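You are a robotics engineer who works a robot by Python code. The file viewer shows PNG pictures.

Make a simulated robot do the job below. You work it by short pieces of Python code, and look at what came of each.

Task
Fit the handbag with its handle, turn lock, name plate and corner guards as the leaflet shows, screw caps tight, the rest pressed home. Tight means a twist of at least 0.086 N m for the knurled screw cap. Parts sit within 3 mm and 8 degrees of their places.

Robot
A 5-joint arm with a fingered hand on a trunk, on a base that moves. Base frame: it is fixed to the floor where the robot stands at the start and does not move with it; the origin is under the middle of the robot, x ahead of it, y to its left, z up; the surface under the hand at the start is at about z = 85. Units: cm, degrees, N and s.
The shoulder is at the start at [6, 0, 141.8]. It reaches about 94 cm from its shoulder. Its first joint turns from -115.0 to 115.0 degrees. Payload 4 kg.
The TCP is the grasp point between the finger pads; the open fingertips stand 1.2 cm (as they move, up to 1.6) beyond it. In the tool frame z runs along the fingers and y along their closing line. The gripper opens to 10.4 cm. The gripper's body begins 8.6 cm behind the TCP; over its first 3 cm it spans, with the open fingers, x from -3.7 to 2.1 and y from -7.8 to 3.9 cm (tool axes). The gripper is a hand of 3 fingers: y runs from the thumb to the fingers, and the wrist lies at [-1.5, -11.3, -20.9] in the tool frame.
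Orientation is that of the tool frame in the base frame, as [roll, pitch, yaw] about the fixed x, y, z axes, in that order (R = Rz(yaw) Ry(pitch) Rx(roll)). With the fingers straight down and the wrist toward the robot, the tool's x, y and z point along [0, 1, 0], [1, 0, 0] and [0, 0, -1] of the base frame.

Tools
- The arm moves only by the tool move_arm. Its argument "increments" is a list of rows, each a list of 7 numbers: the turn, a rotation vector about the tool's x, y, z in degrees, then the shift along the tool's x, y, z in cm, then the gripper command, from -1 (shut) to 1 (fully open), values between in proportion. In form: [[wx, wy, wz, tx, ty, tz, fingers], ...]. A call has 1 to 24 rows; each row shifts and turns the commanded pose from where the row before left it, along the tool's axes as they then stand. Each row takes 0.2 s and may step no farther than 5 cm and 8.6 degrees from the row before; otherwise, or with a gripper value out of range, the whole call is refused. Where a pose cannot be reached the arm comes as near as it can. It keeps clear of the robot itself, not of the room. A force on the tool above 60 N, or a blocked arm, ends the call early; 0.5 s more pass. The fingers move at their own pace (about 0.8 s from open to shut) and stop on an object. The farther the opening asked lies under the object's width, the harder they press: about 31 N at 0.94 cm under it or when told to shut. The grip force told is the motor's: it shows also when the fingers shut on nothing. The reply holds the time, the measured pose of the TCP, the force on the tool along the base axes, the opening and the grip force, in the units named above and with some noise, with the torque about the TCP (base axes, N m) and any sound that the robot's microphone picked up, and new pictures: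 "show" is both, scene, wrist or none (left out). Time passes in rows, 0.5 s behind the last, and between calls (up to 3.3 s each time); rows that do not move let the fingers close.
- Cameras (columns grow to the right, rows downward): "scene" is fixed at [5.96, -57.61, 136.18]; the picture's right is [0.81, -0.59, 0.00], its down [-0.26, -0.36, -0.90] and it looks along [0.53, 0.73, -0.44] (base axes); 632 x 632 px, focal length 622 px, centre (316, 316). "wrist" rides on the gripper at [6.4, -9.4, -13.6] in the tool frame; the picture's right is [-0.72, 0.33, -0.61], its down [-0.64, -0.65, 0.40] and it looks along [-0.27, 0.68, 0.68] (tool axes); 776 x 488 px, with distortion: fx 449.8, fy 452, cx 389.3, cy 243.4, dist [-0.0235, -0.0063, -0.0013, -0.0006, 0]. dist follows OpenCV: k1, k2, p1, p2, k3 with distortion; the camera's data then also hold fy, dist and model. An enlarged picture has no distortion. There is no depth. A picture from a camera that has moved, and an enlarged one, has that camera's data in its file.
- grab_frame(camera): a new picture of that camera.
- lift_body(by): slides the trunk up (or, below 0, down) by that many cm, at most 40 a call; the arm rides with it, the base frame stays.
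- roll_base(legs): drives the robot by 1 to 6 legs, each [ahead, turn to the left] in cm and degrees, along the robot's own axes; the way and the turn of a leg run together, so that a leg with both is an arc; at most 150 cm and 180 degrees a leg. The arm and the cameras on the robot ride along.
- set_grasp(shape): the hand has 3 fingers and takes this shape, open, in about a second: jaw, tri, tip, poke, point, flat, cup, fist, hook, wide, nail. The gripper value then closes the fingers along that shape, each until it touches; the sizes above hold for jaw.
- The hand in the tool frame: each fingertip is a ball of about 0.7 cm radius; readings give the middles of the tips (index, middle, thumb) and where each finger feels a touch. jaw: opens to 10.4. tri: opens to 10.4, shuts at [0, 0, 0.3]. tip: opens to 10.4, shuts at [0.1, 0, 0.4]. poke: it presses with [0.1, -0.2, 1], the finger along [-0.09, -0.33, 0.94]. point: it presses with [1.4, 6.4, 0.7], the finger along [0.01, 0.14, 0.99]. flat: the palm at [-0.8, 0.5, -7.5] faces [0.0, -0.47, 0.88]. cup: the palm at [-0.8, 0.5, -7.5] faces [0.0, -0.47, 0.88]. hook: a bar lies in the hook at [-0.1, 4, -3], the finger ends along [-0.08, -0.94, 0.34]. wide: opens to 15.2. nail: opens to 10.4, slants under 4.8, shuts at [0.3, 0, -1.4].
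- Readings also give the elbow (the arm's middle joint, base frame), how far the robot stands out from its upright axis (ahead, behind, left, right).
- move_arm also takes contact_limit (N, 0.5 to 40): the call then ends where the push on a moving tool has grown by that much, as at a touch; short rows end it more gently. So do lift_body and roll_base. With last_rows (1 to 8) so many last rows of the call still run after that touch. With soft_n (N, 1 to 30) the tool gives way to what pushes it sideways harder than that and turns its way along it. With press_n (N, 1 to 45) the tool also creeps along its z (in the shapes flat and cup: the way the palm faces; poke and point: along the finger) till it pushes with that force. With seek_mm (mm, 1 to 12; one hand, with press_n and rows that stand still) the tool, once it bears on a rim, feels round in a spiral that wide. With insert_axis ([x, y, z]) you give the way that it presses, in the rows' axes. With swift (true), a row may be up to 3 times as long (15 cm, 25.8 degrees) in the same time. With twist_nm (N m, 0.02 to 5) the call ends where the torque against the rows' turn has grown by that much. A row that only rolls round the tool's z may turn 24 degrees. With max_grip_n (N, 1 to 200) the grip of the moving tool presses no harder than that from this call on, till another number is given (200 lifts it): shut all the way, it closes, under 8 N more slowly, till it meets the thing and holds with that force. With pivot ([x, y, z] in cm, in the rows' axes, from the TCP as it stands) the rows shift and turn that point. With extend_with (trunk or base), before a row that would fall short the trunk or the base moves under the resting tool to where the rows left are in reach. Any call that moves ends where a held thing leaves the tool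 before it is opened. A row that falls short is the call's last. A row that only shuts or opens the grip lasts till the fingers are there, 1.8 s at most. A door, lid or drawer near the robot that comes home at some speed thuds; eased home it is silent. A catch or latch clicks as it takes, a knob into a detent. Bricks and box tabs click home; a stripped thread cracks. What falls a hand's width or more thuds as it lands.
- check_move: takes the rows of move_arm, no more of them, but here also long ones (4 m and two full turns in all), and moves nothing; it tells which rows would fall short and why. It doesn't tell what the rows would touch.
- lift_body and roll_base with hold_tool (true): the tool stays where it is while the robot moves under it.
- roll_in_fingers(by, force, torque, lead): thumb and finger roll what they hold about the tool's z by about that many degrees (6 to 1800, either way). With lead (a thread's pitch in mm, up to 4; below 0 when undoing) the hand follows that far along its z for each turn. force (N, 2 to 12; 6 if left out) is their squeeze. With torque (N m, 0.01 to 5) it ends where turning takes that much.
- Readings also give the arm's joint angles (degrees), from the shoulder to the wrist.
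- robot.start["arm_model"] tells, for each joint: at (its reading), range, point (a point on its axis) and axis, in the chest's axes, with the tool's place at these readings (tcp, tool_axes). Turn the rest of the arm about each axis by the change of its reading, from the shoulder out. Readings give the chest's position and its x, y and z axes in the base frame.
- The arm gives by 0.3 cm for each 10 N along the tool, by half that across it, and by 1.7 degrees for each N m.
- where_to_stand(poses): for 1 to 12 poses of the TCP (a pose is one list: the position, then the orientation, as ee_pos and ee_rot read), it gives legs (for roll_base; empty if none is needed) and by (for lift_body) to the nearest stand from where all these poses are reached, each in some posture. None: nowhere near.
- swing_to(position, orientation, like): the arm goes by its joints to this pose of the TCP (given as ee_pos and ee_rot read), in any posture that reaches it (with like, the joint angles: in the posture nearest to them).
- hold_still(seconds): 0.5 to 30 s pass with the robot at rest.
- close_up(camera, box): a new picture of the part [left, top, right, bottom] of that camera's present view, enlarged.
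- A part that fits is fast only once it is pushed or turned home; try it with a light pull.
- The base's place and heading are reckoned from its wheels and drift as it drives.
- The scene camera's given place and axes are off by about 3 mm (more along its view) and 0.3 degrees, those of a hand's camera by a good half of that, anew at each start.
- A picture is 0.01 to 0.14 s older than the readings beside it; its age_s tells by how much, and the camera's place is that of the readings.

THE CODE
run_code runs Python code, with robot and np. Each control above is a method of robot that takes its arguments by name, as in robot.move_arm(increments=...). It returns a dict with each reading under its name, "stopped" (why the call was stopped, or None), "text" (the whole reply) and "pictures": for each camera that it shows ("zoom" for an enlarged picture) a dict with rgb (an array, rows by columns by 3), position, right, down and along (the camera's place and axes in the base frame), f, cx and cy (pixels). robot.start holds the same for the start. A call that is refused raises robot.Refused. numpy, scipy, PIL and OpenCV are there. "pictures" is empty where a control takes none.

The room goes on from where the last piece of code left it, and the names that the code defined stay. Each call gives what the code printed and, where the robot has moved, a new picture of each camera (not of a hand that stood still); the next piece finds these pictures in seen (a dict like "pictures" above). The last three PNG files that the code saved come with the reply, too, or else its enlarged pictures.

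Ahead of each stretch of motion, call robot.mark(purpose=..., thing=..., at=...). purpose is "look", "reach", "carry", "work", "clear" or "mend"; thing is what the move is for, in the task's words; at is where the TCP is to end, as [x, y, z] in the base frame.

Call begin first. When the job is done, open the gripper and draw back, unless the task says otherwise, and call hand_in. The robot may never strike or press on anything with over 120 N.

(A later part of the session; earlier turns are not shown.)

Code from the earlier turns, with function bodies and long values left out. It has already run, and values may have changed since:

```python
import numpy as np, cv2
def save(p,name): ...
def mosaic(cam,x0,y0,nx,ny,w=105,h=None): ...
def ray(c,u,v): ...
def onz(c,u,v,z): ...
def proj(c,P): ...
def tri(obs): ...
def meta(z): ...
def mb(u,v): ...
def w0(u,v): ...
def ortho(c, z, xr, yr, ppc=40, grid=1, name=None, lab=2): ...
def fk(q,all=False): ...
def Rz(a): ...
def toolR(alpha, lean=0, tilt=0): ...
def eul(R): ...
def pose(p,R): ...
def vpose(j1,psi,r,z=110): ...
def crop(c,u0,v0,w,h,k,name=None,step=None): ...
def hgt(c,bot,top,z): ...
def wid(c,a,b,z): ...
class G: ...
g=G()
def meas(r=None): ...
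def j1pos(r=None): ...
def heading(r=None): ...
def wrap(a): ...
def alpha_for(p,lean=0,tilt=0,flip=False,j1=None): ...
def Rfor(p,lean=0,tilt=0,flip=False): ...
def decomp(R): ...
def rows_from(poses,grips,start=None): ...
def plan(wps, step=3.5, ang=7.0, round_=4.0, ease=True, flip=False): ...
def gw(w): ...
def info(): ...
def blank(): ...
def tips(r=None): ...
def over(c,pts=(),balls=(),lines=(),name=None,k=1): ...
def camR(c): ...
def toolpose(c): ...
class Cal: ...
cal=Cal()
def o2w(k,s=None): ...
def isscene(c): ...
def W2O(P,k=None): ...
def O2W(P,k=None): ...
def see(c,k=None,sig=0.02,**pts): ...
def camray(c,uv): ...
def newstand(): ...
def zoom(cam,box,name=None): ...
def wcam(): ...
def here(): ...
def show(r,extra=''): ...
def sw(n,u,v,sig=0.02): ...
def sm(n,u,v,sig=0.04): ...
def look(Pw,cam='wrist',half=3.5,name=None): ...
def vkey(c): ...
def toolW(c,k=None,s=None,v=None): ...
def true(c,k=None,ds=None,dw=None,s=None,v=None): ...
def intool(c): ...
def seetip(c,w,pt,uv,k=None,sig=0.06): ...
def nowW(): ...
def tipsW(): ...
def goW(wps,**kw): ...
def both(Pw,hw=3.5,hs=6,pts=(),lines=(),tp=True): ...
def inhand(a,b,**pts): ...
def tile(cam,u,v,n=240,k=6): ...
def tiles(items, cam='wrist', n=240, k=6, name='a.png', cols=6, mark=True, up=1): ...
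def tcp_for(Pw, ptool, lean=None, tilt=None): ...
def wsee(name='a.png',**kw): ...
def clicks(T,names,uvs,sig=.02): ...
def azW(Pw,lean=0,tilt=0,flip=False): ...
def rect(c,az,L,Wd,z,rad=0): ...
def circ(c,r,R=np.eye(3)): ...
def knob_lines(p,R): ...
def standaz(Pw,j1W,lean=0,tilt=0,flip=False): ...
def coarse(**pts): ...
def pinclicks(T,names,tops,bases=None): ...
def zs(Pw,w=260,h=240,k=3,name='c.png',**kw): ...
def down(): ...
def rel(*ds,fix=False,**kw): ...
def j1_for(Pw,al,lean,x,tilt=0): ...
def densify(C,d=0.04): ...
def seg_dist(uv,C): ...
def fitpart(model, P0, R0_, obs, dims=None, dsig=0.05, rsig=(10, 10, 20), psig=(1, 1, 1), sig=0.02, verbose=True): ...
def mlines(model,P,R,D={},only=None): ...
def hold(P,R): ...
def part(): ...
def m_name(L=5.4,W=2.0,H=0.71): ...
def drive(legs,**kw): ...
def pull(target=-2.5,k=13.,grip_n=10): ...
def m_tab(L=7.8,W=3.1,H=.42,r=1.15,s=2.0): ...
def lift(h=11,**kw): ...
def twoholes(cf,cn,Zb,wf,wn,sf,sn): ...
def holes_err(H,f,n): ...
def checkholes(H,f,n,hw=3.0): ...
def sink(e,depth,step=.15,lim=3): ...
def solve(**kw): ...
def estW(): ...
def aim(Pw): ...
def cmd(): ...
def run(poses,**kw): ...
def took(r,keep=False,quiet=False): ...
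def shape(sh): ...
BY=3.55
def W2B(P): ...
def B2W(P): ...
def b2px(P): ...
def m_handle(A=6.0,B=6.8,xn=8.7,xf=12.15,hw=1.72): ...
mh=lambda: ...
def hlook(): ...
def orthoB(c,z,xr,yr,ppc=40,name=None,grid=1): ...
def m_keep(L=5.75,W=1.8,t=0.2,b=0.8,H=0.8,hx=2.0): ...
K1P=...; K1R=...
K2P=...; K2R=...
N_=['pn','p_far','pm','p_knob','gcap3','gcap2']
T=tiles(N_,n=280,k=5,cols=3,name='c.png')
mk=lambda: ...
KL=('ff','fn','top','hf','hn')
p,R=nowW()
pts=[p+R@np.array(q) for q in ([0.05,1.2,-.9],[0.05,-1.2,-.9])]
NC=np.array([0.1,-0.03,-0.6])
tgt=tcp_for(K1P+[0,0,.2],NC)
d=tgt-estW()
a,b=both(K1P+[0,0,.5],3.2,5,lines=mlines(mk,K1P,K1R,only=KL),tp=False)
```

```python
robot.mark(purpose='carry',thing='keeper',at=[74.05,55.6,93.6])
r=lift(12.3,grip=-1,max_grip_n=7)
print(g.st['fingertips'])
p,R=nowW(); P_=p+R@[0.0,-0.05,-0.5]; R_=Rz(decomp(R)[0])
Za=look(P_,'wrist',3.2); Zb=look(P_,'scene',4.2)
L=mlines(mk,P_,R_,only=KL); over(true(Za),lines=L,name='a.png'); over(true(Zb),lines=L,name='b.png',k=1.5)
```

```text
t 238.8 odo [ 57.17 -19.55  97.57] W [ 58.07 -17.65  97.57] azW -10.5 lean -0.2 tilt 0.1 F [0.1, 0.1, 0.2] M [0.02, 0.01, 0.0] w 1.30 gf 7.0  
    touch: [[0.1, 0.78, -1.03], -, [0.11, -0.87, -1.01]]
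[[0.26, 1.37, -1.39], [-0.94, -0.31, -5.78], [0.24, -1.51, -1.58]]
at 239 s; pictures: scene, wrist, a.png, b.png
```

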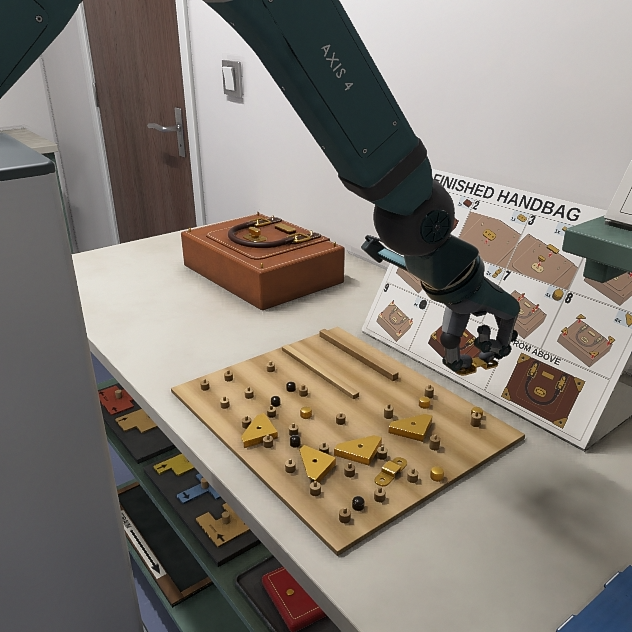

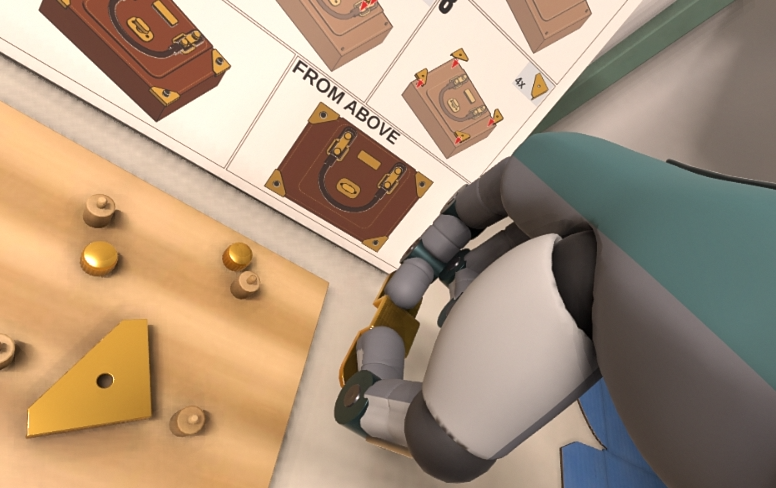

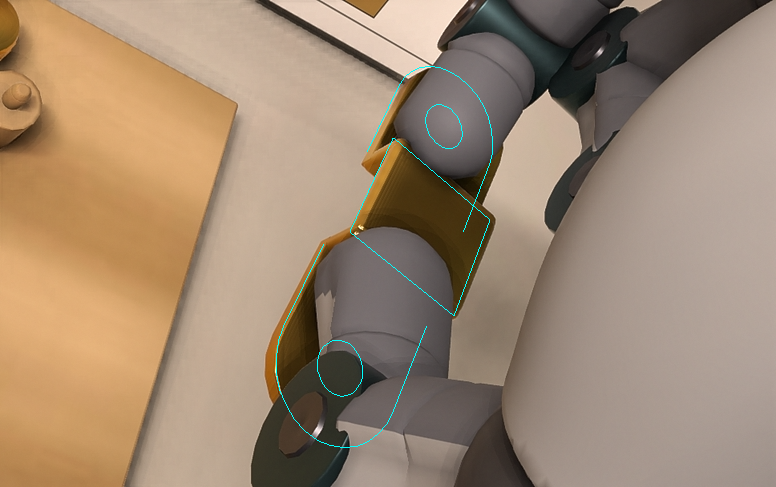

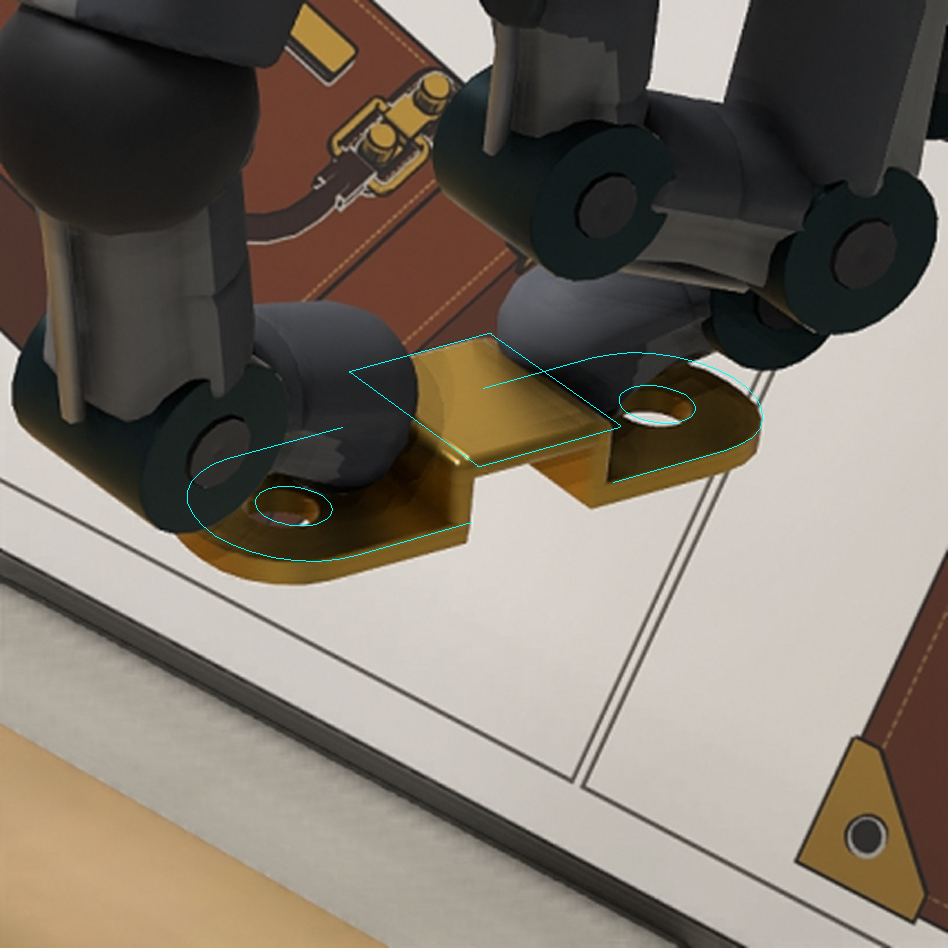

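```python
a=true(Za); s=true(crop(Zb,0,0,632,632,1.5))
obs=[(s,'cn',[(286,505)]),(s,'cf',[(657,404)]),(s,'fn',[(400,544),(330,561),(250,555)]),(s,'ff',[(680,466),(750,434),(735,387)]),(s,'top',[(540,452),(440,448),(450,348)]),
     (a,'top',[(378,180),(474,275),(478,203)]),(a,'fn',[(300,291),(277,360)]),(a,'ff',[(385,120)])]
P_,R_,_=fitpart(mk,P_,R_,obs,rsig=(3,3,3),psig=(.3,.3,.3))
hold(P_,R_); dyaw=decomp(nowW()[1])[0]-eul(R_)[2]
jy=j1_for(B2W([6.29,6.8,93.6]),BY+dyaw,0,-0.3); print(dyaw,jy,O2W(j1pos()))
r=drive([(jy[0]-O2W(j1pos())[1],0)])
N_=['cnl','snl','sfl','snr','sfr','cfl']
T=tiles(N_,n=280,k=3,cols=6,name='b.png')
```

```text
fit P [ 58.015 -17.663  98.083] rpy [  0.403  -0.06  -10.908] {} rms 0.033 max 0.114 sd [0.019 0.014 0.01  0.897 0.271 0.331]
in hand [-0.015 -0.116 -0.515] part rpy now [  0.403  -0.06  -10.908] tool az -10.5
0.40376619348404574 (49.0, np.float64(63.3), np.float64(114.5)) [  0.754  -8.47  119.79 ]
t 242.2 odo [57.74 38.84 97.51] W [56.4  40.72 97.51] azW -10.4 lean -0.1 tilt 0.1 F [-0.6, -0.1, 0.5] M [0.0, -0.03, -0.02] w 1.28 gf 7.1  
    touch: [[-0.04, 0.88, -0.88], -, [0.2, -0.88, -1.1]]
   J1 W [ -0.825  49.953 119.892] base W [-0.664 43.955] heading W 91.53
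at 242 s; pictures: scene, wrist, b.png
```

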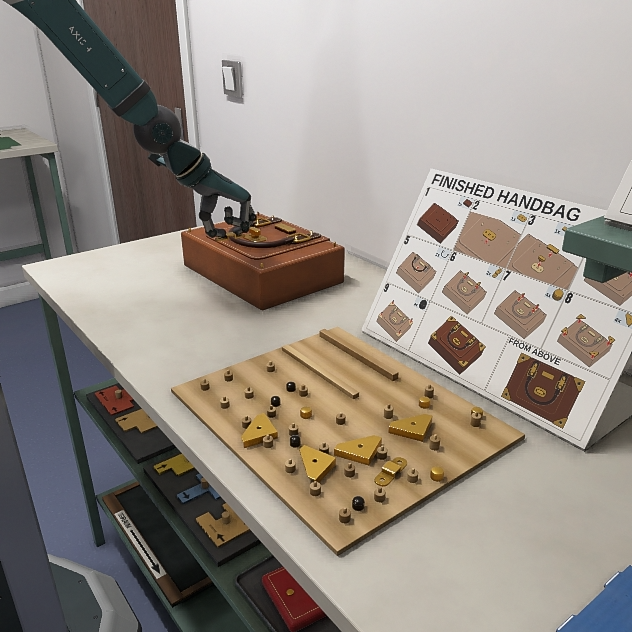

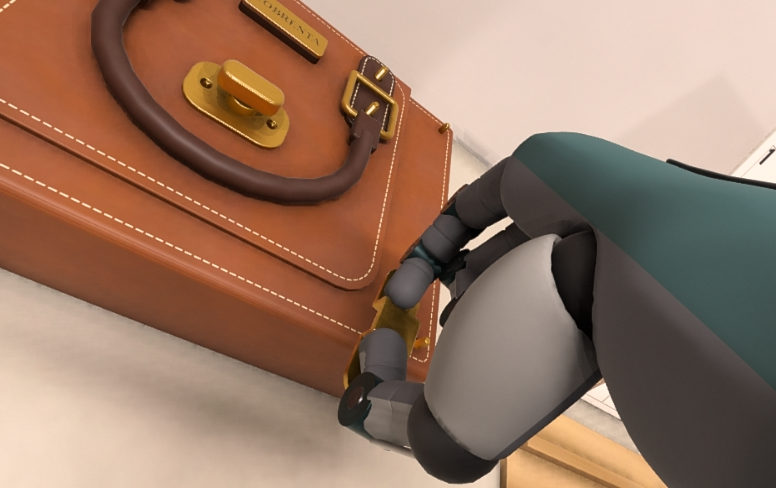

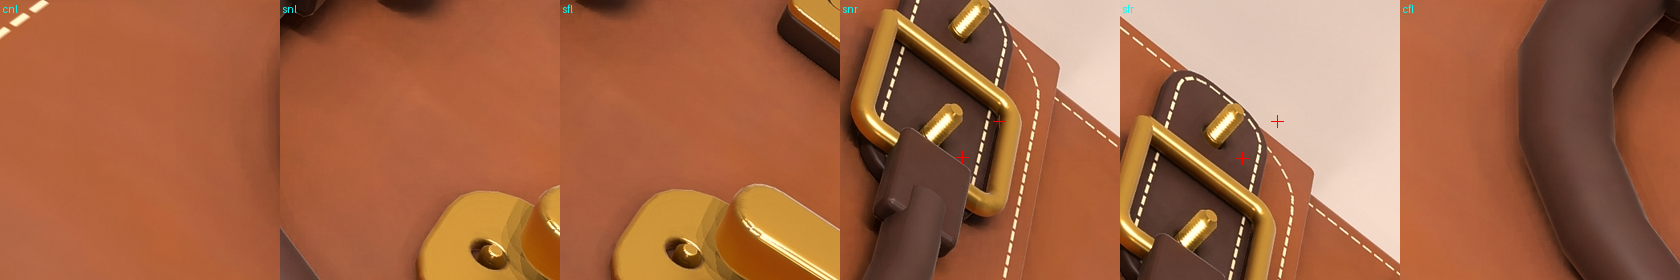

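```python
coarse(snr_t=(376,103),sfr_t=(385,68),cfr_t=(448,126),pl_t=(209,82),pr_t=(274,124),cnr_t=(428,340))
N_=['snr','sfr','cfr','cnr','pl','pr']
T=tiles(N_,n=240,k=6,cols=6,name='b.png',mark=False)
```

```text
rms cm 0.067 worst [(('cfr_t', 14, 'W'), [0.04, -0.11]), (('sfr_t', 14, 'W'), [0.06, -0.04]), (('snr_t', 14, 'W'), [0.05, 0.04])]
stand 14 [-0.933 -0.655  1.705] view [ 0.006 -0.004  0.048 -0.002 -0.014  0.001]
at 242 s; pictures: b.png
```

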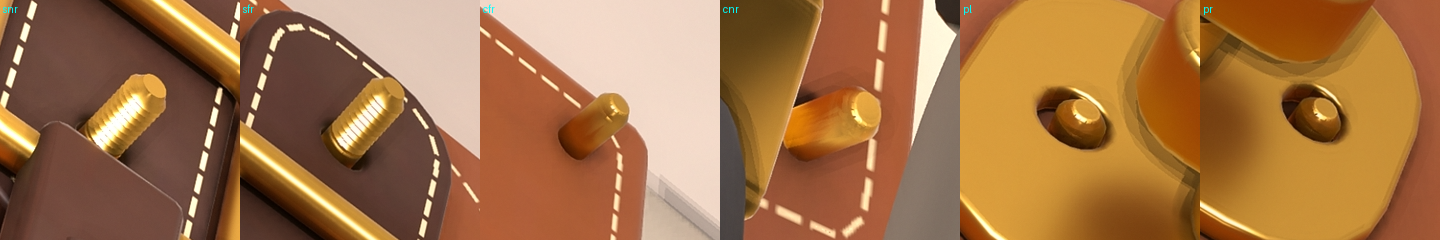

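```python
pinclicks(T,N_,[(154,86),(394,87),(619,103),(868,111),(1083,109),(1324,108)],[None,None,(576,143),None,None,None]); solve(only=cal.k)
KT=(cal.L['snl_t']+cal.L['sfl_t'])/2; syaw=np.degrees(np.arctan2(*(cal.L['sfl_t']-cal.L['snl_t'])[[1,0]]))
tgt=tcp_for(KT+[0,0,.45],g.Pt); print(KT,syaw,tgt,azW(tgt),O2W(j1pos()))
r=goW([tgt+[-.5,-.4,2.6],tgt],grip=-1,step=3.2,round_=2.5)
def klook(f,n):
    P_,R_=part(); print('keeper',P_,eul(R_))
    Za=look(P_,'wrist',3.6); Zb=look(P_,'scene',5.0); Zb=crop(Zb,66,166,500,300,2.4)
    L=mlines(mk,P_,R_,only=KL); pts=[cal.L[q+e] for q in (f,n) for e in ('_t','_b')]
    over(true(Za),lines=L,pts=pts,name='a.png'); over(true(Zb),lines=L,pts=pts,name='b.png'); return Za,Zb
Za,Zb=klook('sfl','snl')
N_=['cfl','cnl']; T=tiles(N_,n=240,k=6,cols=6,name='c.png')
```

```text
rms cm 0.020 worst [(('cfr_t', 14, 'W'), [0.02, 0.03]), (('sfr_t', 14, 'W'), [-0.01, -0.02]), (('pr_t', 14, 'W'), [0.01, 0.02])]
stand 14 [-0.93  -0.765  1.788] view [ 0.006 -0.005  0.029 -0.018 -0.064  0.002]
[74.051 55.636 94.864] 3.5884067628084835 [74.166 55.658 94.798] 3.5865154089259543 [ -0.209  49.484 119.892]
t 244.6 odo [75.54 54.2  95.03] W [74.27 55.76 95.03] azW 3.7 lean 0.0 tilt -0.2 F [0.4, 0.1, 0.1] M [0.02, -0.03, -0.03] w 1.28 gf 6.5  
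    touch: [[-0.01, 0.77, -0.85], -, [0.11, -0.86, -1.15]]
keeper [74.11  55.695 95.452] [ 0.603 -0.385  3.295]
at 245 s; pictures: scene, wrist, a.png, b.png, c.png
```

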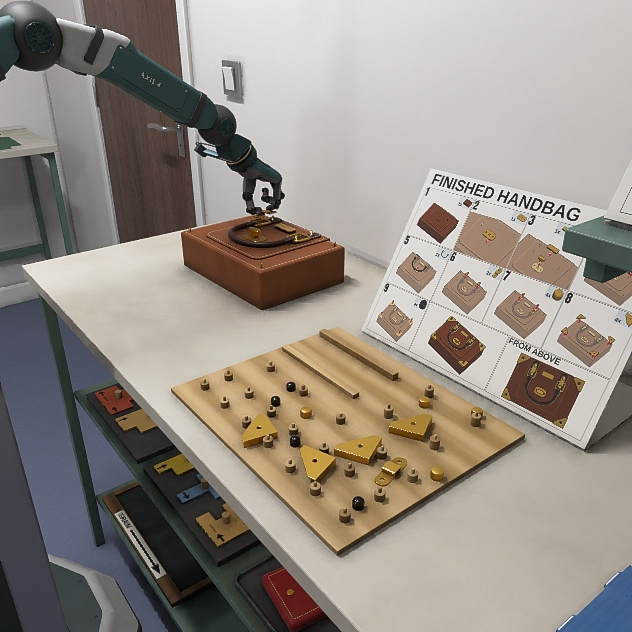

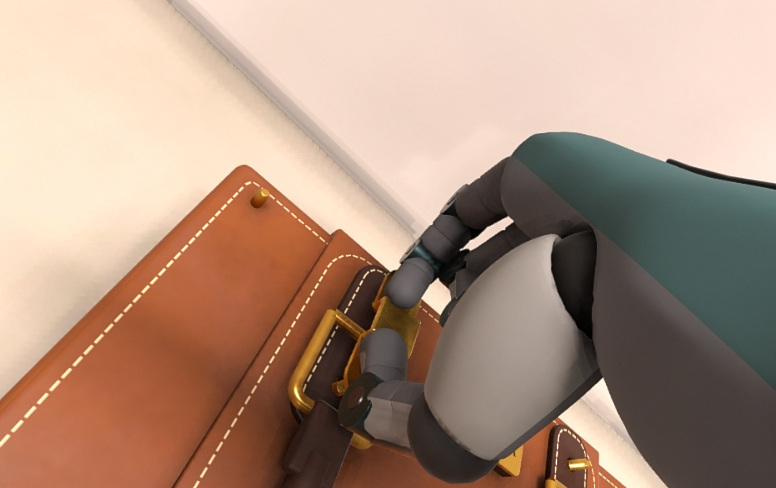

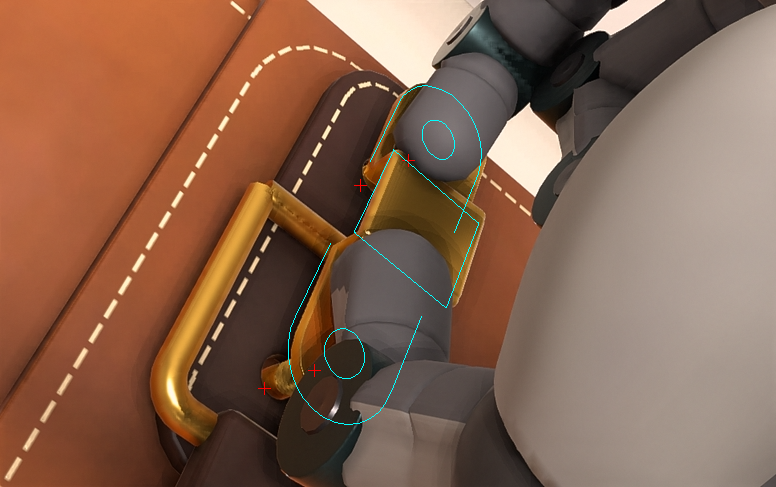

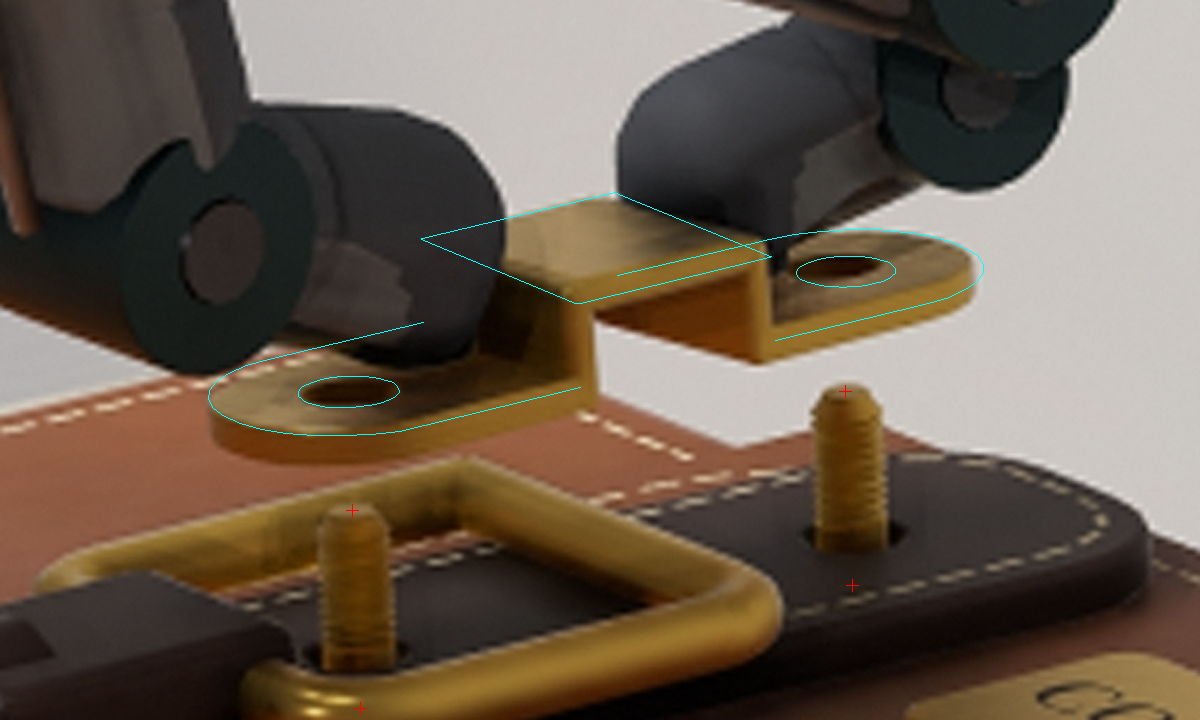

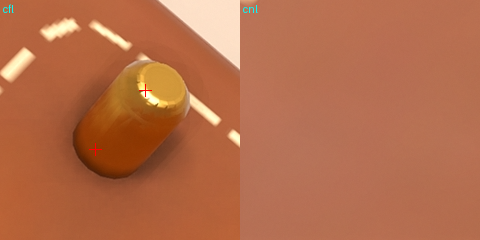

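```python
pinclicks(T,N_,[(163,82),None],[(103,148),None])
N_=['sfr','snl']; T=tiles(N_,n=300,k=6,cols=6,name='c.png')
Za2=look(part()[0],'wrist',2.6); save(Za2,'a.png')
```

```text
at 245 s; pictures: c.png, a.png
```

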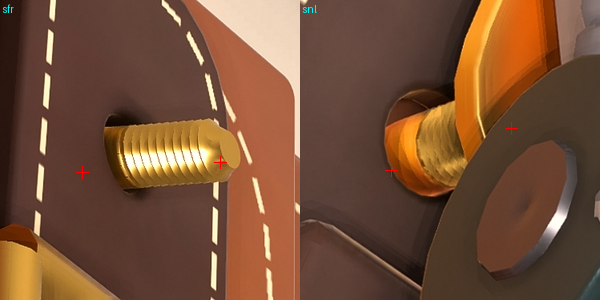

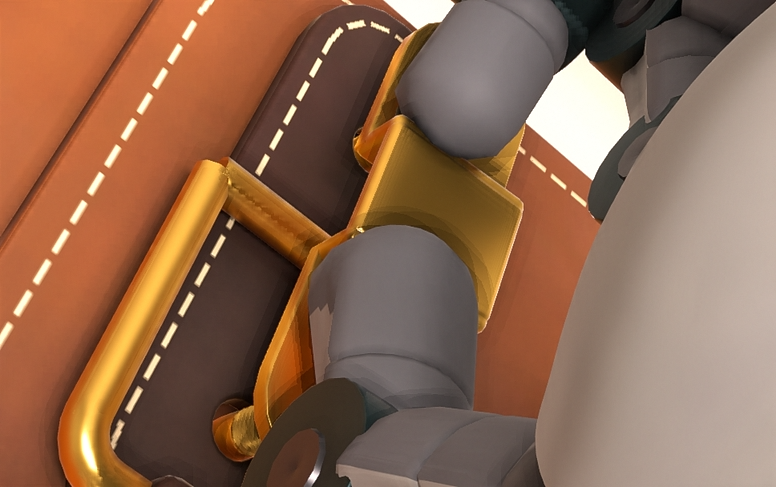

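```python
pinclicks(T,N_,[(229,149),None]); solve(only=cal.k)
a=true(Za2); s=true(Zb); P_,R_=part()
obs=[(s,'cn',[(350,394)]),(s,'cf',[(841,268)]),(s,'fn',[(500,402),(400,424),(300,431),(212,408)]),(s,'ff',[(850,306),(930,287),(972,262),(880,231)]),(s,'top',[(680,261),(560,205),(700,221)]),
     (a,'top',[(380,170),(502,270),(495,181)]),(a,'fn',[(290,320),(268,385)]),(a,'ff',[(388,82)])]
P_,R_,_=fitpart(mk,P_,R_,obs,rsig=(8,3,3),psig=(.3,.3,.3)); hold(P_,R_)
L=mlines(mk,P_,R_,only=KL); over(a,lines=L,name='a.png'); over(s,lines=L,name='b.png')
def kerr(f,n):
    P_,R_=part(); ef=cal.L[f+'_t']-(P_+R_@[2,0,0]); en=cal.L[n+'_t']-(P_+R_@[-2,0,0]); print('far',ef,'near',en); return (ef+en)/2
e=kerr('sfl','snl')
```

```text
rms cm 0.029 worst [(('cfl_b', 14, 'W'), [0.06, -0.04]), (('cfr_t', 14, 'W'), [0.02, 0.02]), (('sfr_t', 14, 'W'), [-0.01, -0.02])]
stand 14 [-1.016 -0.729  1.756] view [-0.085  0.001 -0.127  0.029 -0.002 -0.036]
fit P [74.069 55.651 95.491] rpy [-2.717 -0.459  5.625] {} rms 0.020 max 0.046 sd [0.015 0.015 0.008 0.666 0.21  0.365]
in hand [-0.098 -0.037 -0.59 ] part rpy now [-2.717 -0.459  5.625] tool az 3.6
far [-0.019 -0.086 -0.641] near [-0.018  0.056 -0.613]
at 245 s; pictures: a.png, b.png
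```

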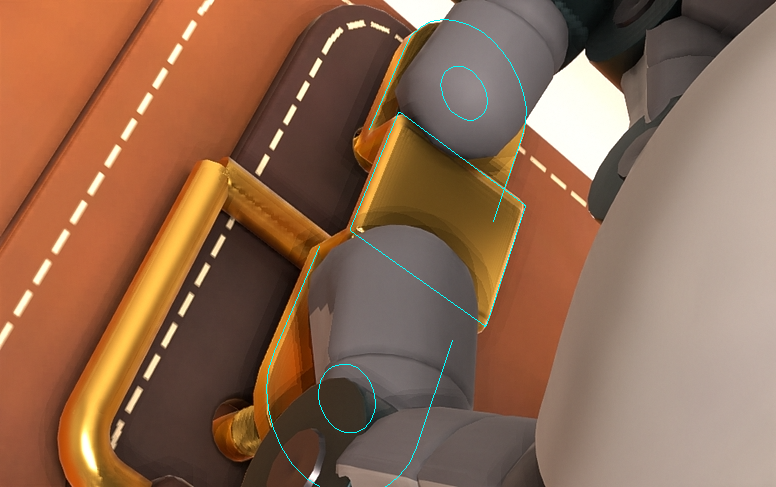

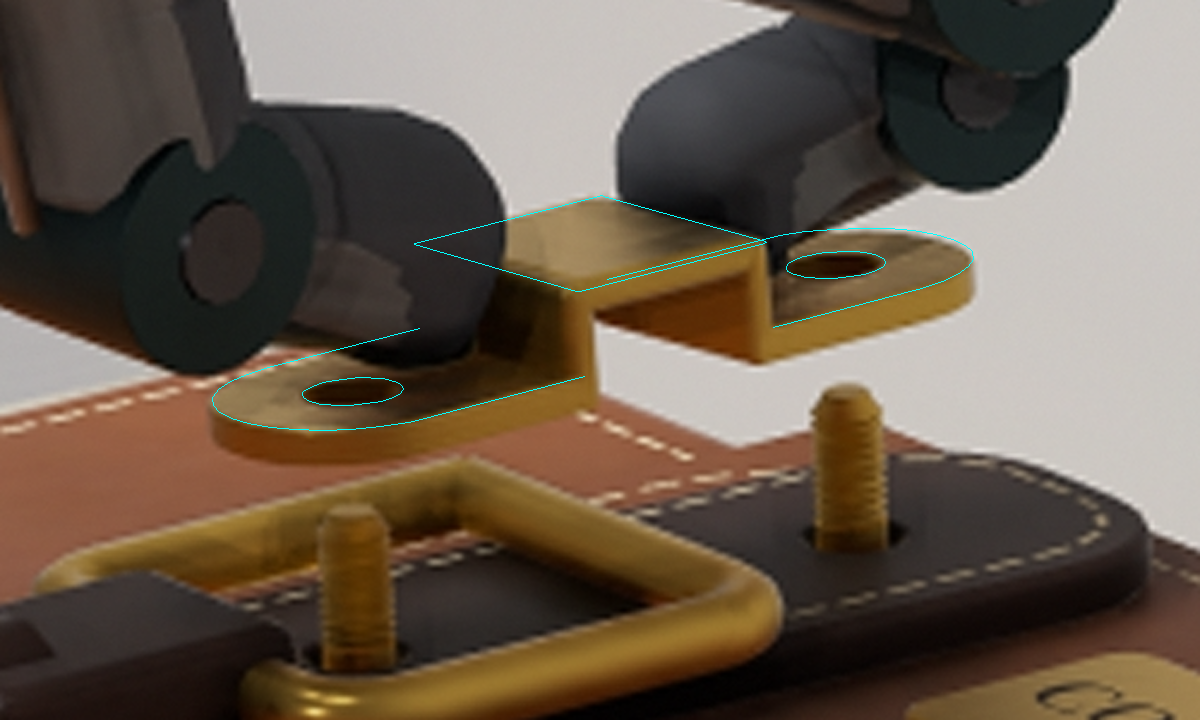

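```python
r=rel([e[0],e[1],-0.3],*[[0,0,-.15]]*7,contact_limit=1.8,grip=-1)
Za,Zb=klook('sfl','snl')
```

```text
t 246.8 odo [75.59 54.21 93.7 ] W [74.23 55.77 93.7 ] azW 3.6 lean 0.0 tilt -0.2 F [-0.4, -0.5, 1.3] M [0.0, 0.01, -0.02] w 1.28 gf 6.8 STOP: stopped in row 8: the force on the tool changed by as much as was asked; the commanded pose now lies on the row's line, as far along as the tool got 
    touch: [[-0.04, 0.92, -0.95], -, [0.07, -0.96, -0.95]]
    stopped in row 8: the force on the tool changed by as much as was asked; the commanded pose now lies on the row's line, as far along as the tool got
keeper [74.195 55.666 94.286] [-2.757 -0.495  5.58 ]
at 247 s; pictures: scene, wrist, a.png, b.png
```

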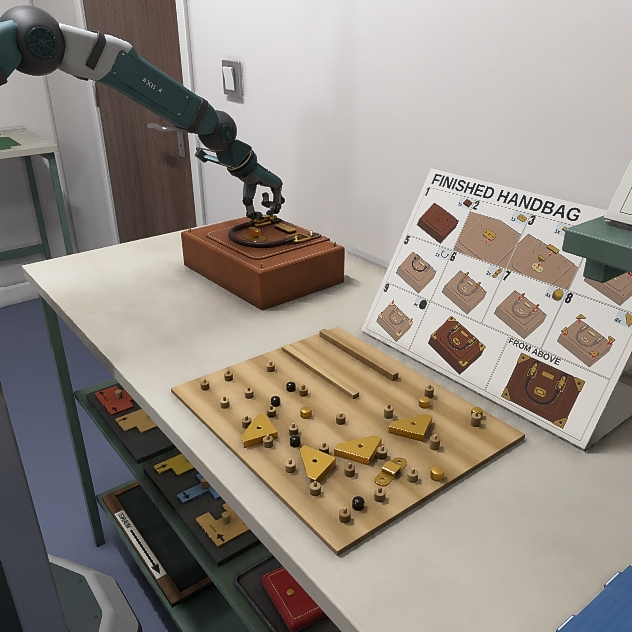

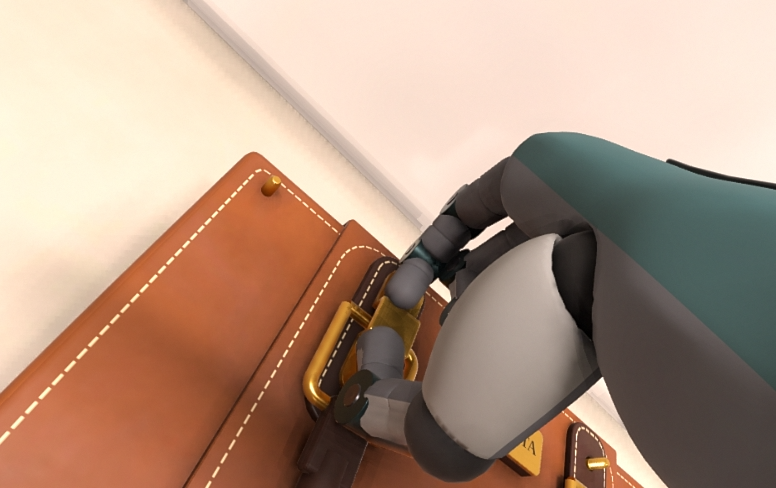

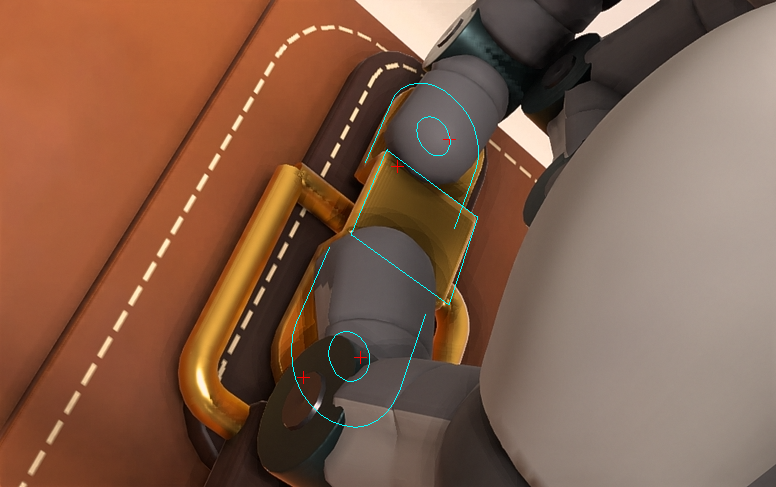

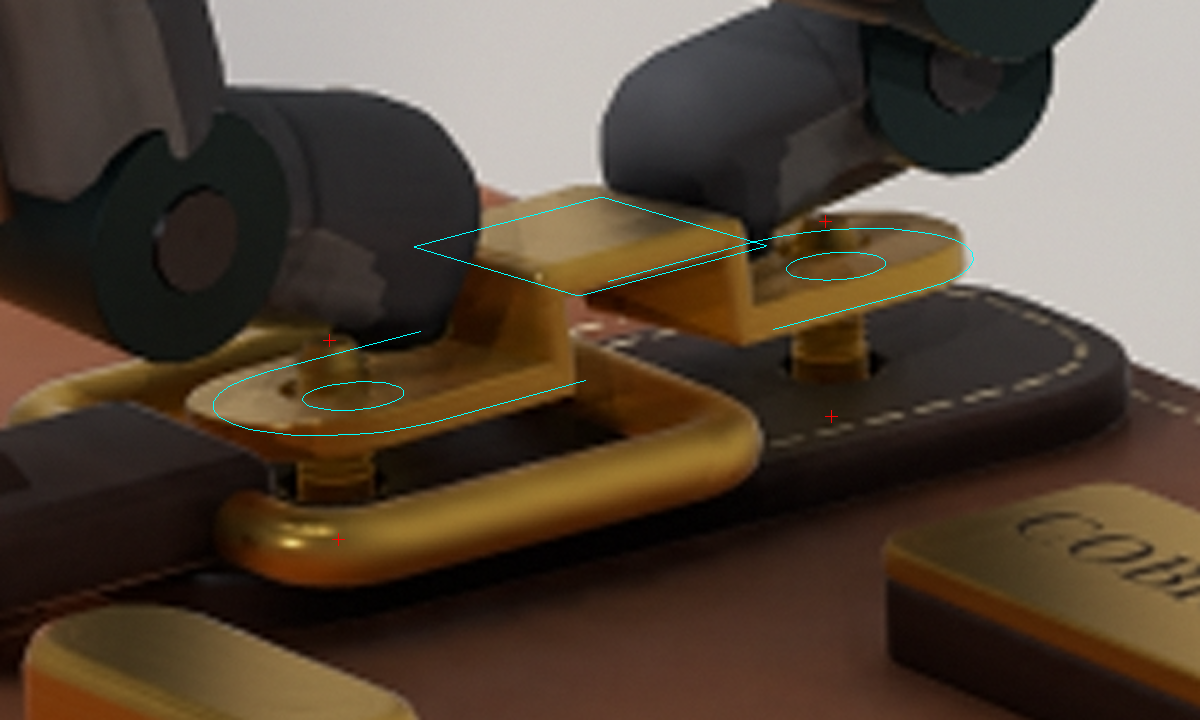

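```python
robot.mark(purpose='clear',thing='keeper',at=[74.1,55.7,95.3])
r=rel([0,0,0.05],[0,0,0],[0,0,0],[0,0,.3],[0,0,.6],[0,0,.6],grip=gw(1.85))
hold(KT*[1,1,0]+[0,0,93.91],Rz(BY))
Za,Zb=klook('sfl','snl')
```

```text
t 249.5 odo [75.39 54.3  95.38] W [74.03 55.85 95.38] azW 3.6 lean -0.0 tilt -0.2 F [-0.2, 0.1, -0.2] M [0.0, -0.01, -0.03] w 1.78 gf 0.2  
in hand [-0.143 -0.144  1.369] part rpy now [0.   0.   3.55] tool az 3.6
keeper [74.051 55.636 93.91 ] [0.   0.   3.55]
at 250 s; pictures: scene, wrist, a.png, b.png
```

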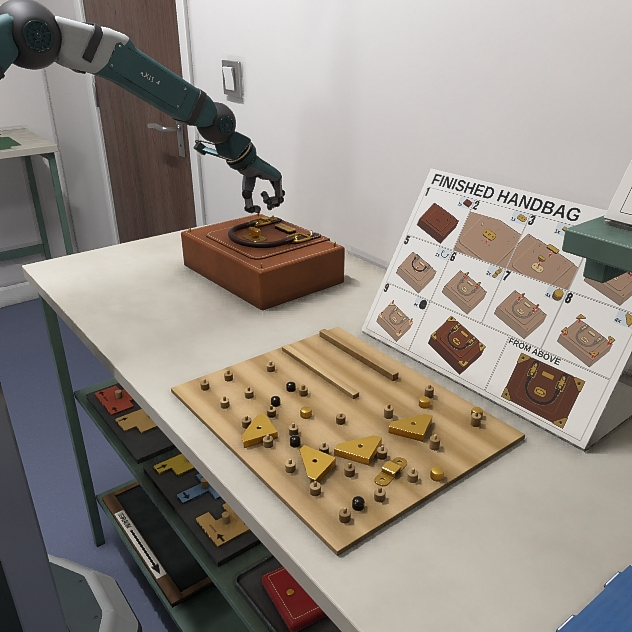

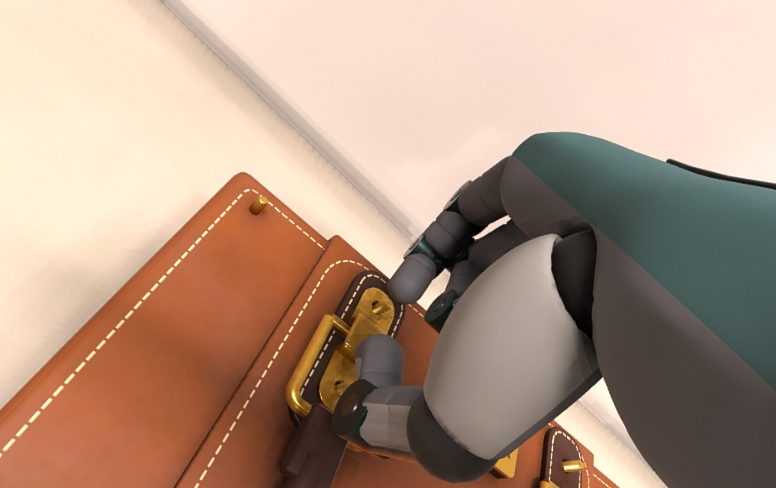

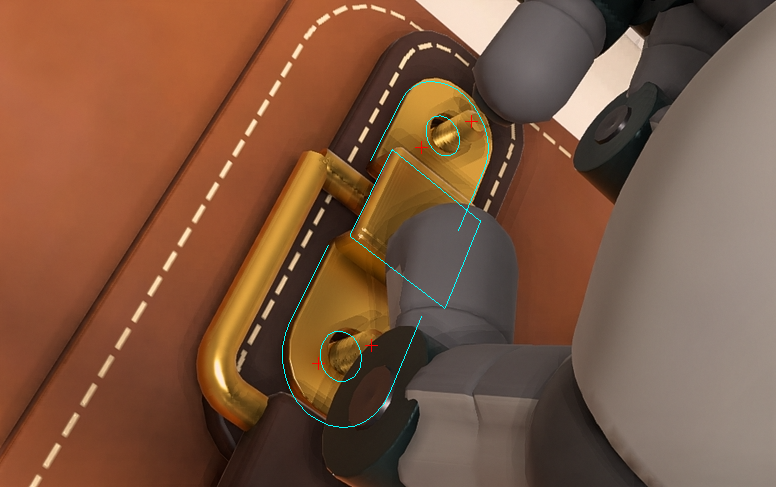

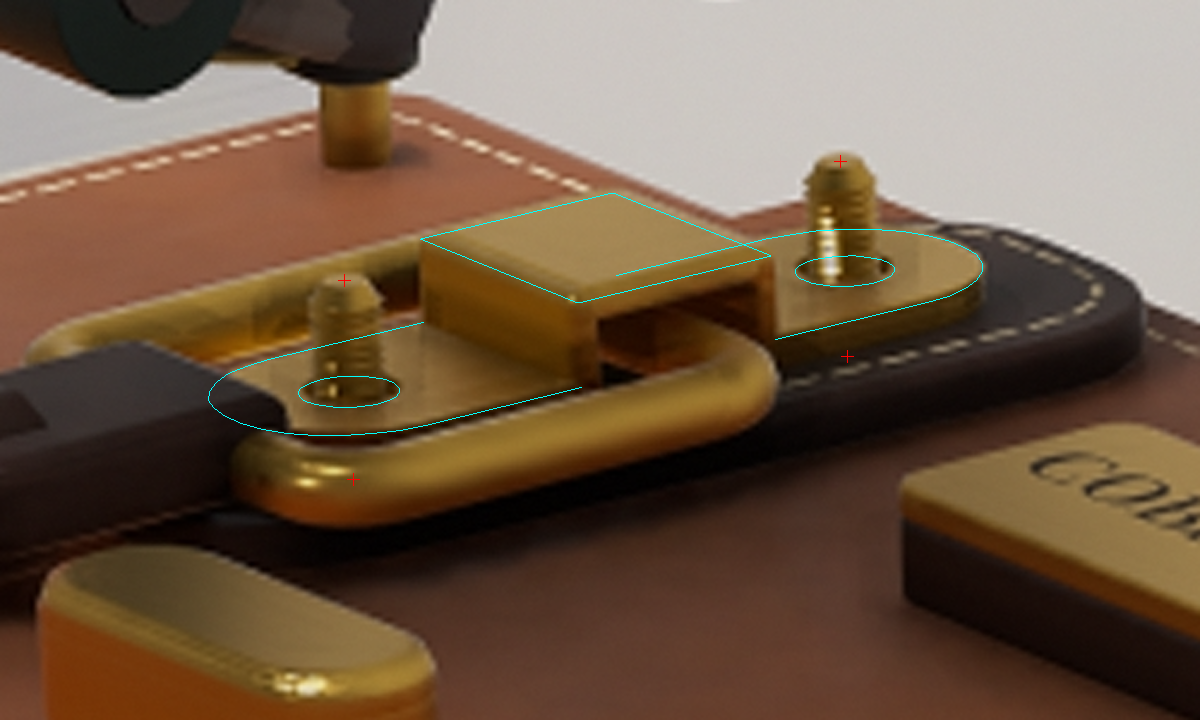

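```python
robot.mark(purpose='reach',thing='keeper',at=[47.5,-15.3,85.5])
J=O2W(j1pos()); jy=j1_for(K2P+[0,-.1,0],eul(K2R)[2],0,1.5); print(J,jy)
off=K2P-[1.5,jy[0],0]; p0=estW()
r=goW([p0+[-.5,0,2.0],[J[0]+off[0],J[1]+off[1],97.5]],step=4.0,round_=2.5)
r=drive([(jy[0]-O2W(j1pos())[1],0)])
over(true(g.cam),pts=[cal.L[n] for n in ('p3','p_knob','pm','gcap2','pn','p_far','ph','pi','pg','pd','pj','G3','G4')],name='a.png',k=1.6)
```

```text
[ -0.283  49.56  119.89 ] (-30.4, np.float64(37.1), np.float64(106.9))
t 251.9 odo [47.29 64.11 97.63] W [45.64 64.8  97.63] azW 16.5 lean -0.1 tilt -0.1 F [-0.3, 0.7, 1.1] M [0.0, -0.01, 0.03] w 1.76 gf 0.0  
t 261.6 odo [46.19  4.09 97.6 ] W [46.39  4.77 97.6 ] azW 16.6 lean 0.0 tilt 0.1 F [-0.4, 0.5, -0.4] M [0.01, 0.02, 0.01] w 1.76 gf 0.1 STOP: stopped in leg 1: the robot was blocked (base on something outside, behind, 0.03 m up); the commanded pose is now the measured one 
    stops so far: 1
    stopped in leg 1: the robot was blocked (base on something outside, behind, 0.03 m up); the commanded pose is now the measured one
   J1 W [  0.399 -10.637 119.731] base W [  0.517 -16.636] heading W 91.13
at 262 s; pictures: scene, wrist, a.png
```

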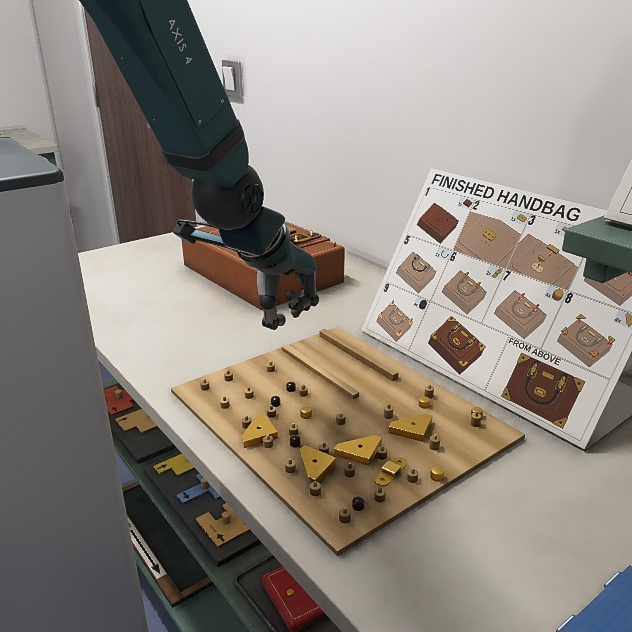

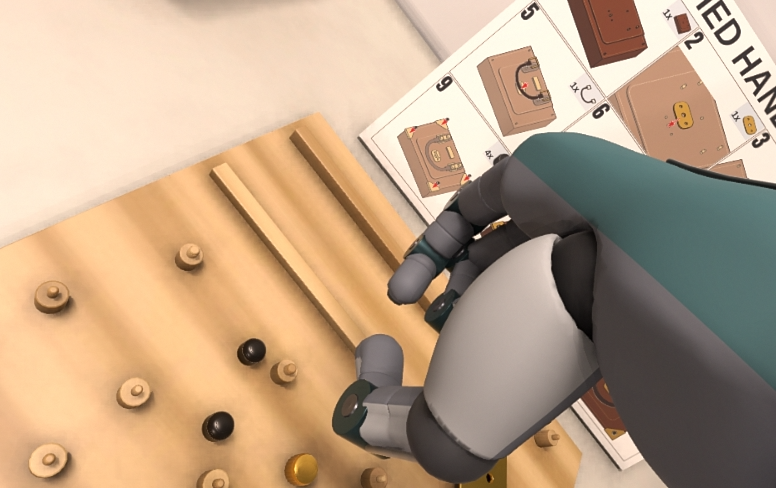

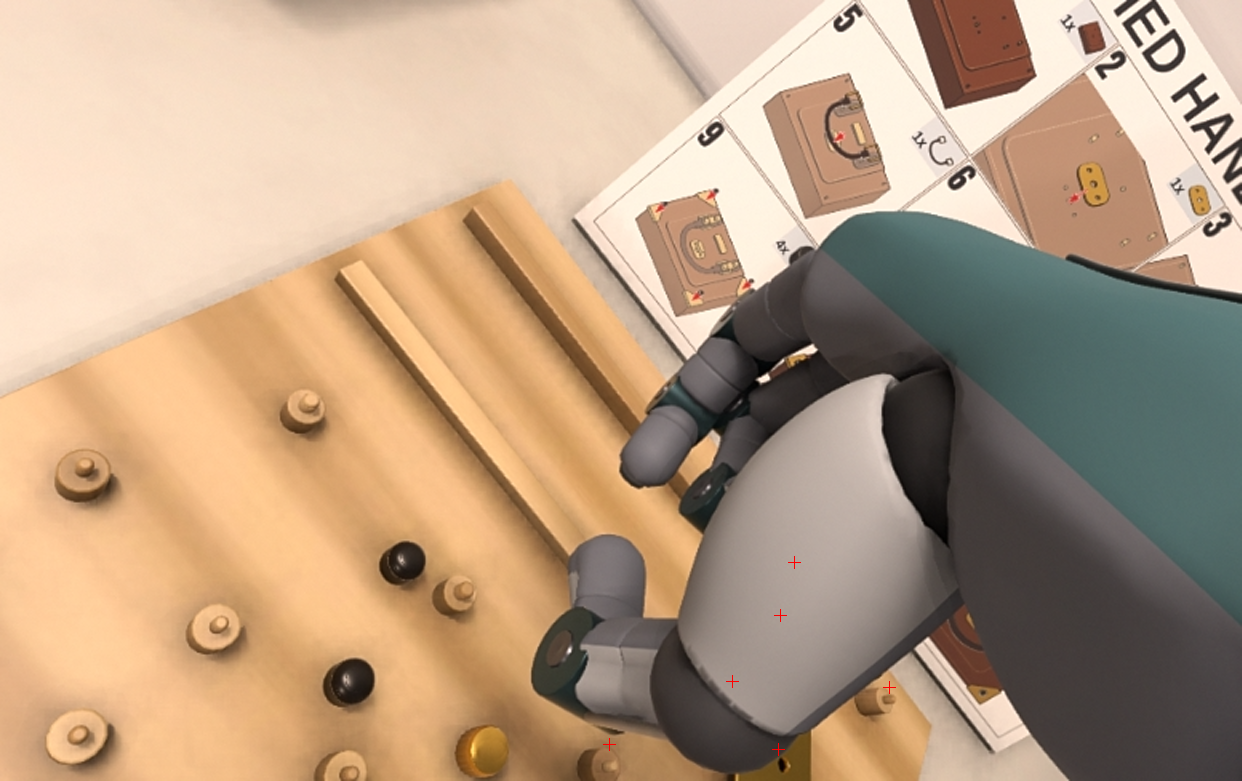

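```python
k_=1.6
coarse(tabA_f=(86/k_,467/k_),lp_c=(310/k_,401/k_),tabB_f=(221/k_,624/k_),p1=(463/k_,592/k_),p3=(611/k_,763/k_),p_far=(889/k_,702/k_),rail_t3=(361/k_,260/k_))
print(O2W(j1pos()),heading()+cal.stand[cal.k][2])
for le in (0,-5,-8,-10,-14,-19): print(le,azW(K2P,le,-2))
print(r['text'])
blank()
```

```text
rms cm 0.105 worst [(('p_far', 15, 'W'), [0.13, -0.07]), (('p3', 15, 'W'), [-0.06, 0.14]), (('p1', 15, 'W'), [0.07, -0.08])]
stand 15 [ 1.291 -0.011  1.466] view [ 0.005  0.007  0.041 -0.012 -0.007 -0.003]
[  0.894  -9.912 119.731] 90.8355019322451
0 -8.336396974611052
-5 -1.413580263545856
-8 2.66603430890724
-10 5.328035579864104
-14 10.464489026406408
-19 16.447929684039348
time_s: 261.6
ee_pos: [46.29, 4.11, 97.6]
ee_rot: [-180.0, -0.1, 104.8]
force: [-0.4, 0.5, -0.4]
moment: [0.01, 0.02, 0.01]
gripper_width: 1.76
grasp_force: 0.1
shape: nail
fingertips: [[0.32, 1.66, -1.23], [-0.87, -0.37, -4.72], [0.16, -1.68, -1.45]]
joint angles: [74.5, 26.1, 0.0, 127.7, 0.0, -10.8, 0.1]
elbow: [17.54, -5.05, 148.7]
trunk travel left (down, up): [-71.1, 27.9]
robot x, y, heading: [-0.52, -16.01, 89.3]
stands out: [28.6, 28.6, 32.6, 52.2]
chest position: [-0.31, -15.9, 119.73]
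chest axes: [[0.011, 0.9999, 0.0001], [-0.9999, 0.011, 0.0], [0.0, -0.0001, 1.0]]
stops so far: 1
stopped in leg 1: the robot was blocked (base on something outside, behind, 0.03 m up); the commanded pose is now the measured one
at 262 s; pictures: blank.png
```

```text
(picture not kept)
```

```python
robot.mark(purpose='reach',thing='keeper',at=[47.5,-15.3,85.5])
g.lean=-9; g.tilt=-2
NC=np.array([0.1,-0.05,-1.0])   # where the nails meet the walls
tgt=tcp_for(K2P+[0,0,3.0],NC); print(tgt,azW(tgt,g.lean,g.tilt))
r=goW([tgt+[0,1.5,3.0],tgt],grip=gw(2.15),step=3.5,round_=3,max_grip_n=6)
print(g.st['fingertips'])
N_=['ph','pn','pg','p_knob','G3','G4']
T=tiles(N_,n=280,k=4,cols=3,name='c.png')
a,b=both(K2P+[0,0,1.2],4.2,5,lines=mlines(mk,K2P,K2R,only=KL))
```

```text
[ 47.653 -15.472  87.96 ] 3.718267502058933
t 264.1 odo [ 46.36 -16.61  87.95] W [ 47.66 -15.42  87.95] azW 3.5 lean -9.0 tilt -2.1 F [0.3, 0.1, -0.3] M [-0.01, -0.02, -0.01] w 2.11 gf 0.1  
    stops so far: 1
[[0.26, 1.81, -1.34], [-0.87, -0.37, -4.72], [0.26, -1.89, -1.41]]
at 264 s; pictures: scene, wrist, c.png, a.png, b.png
```

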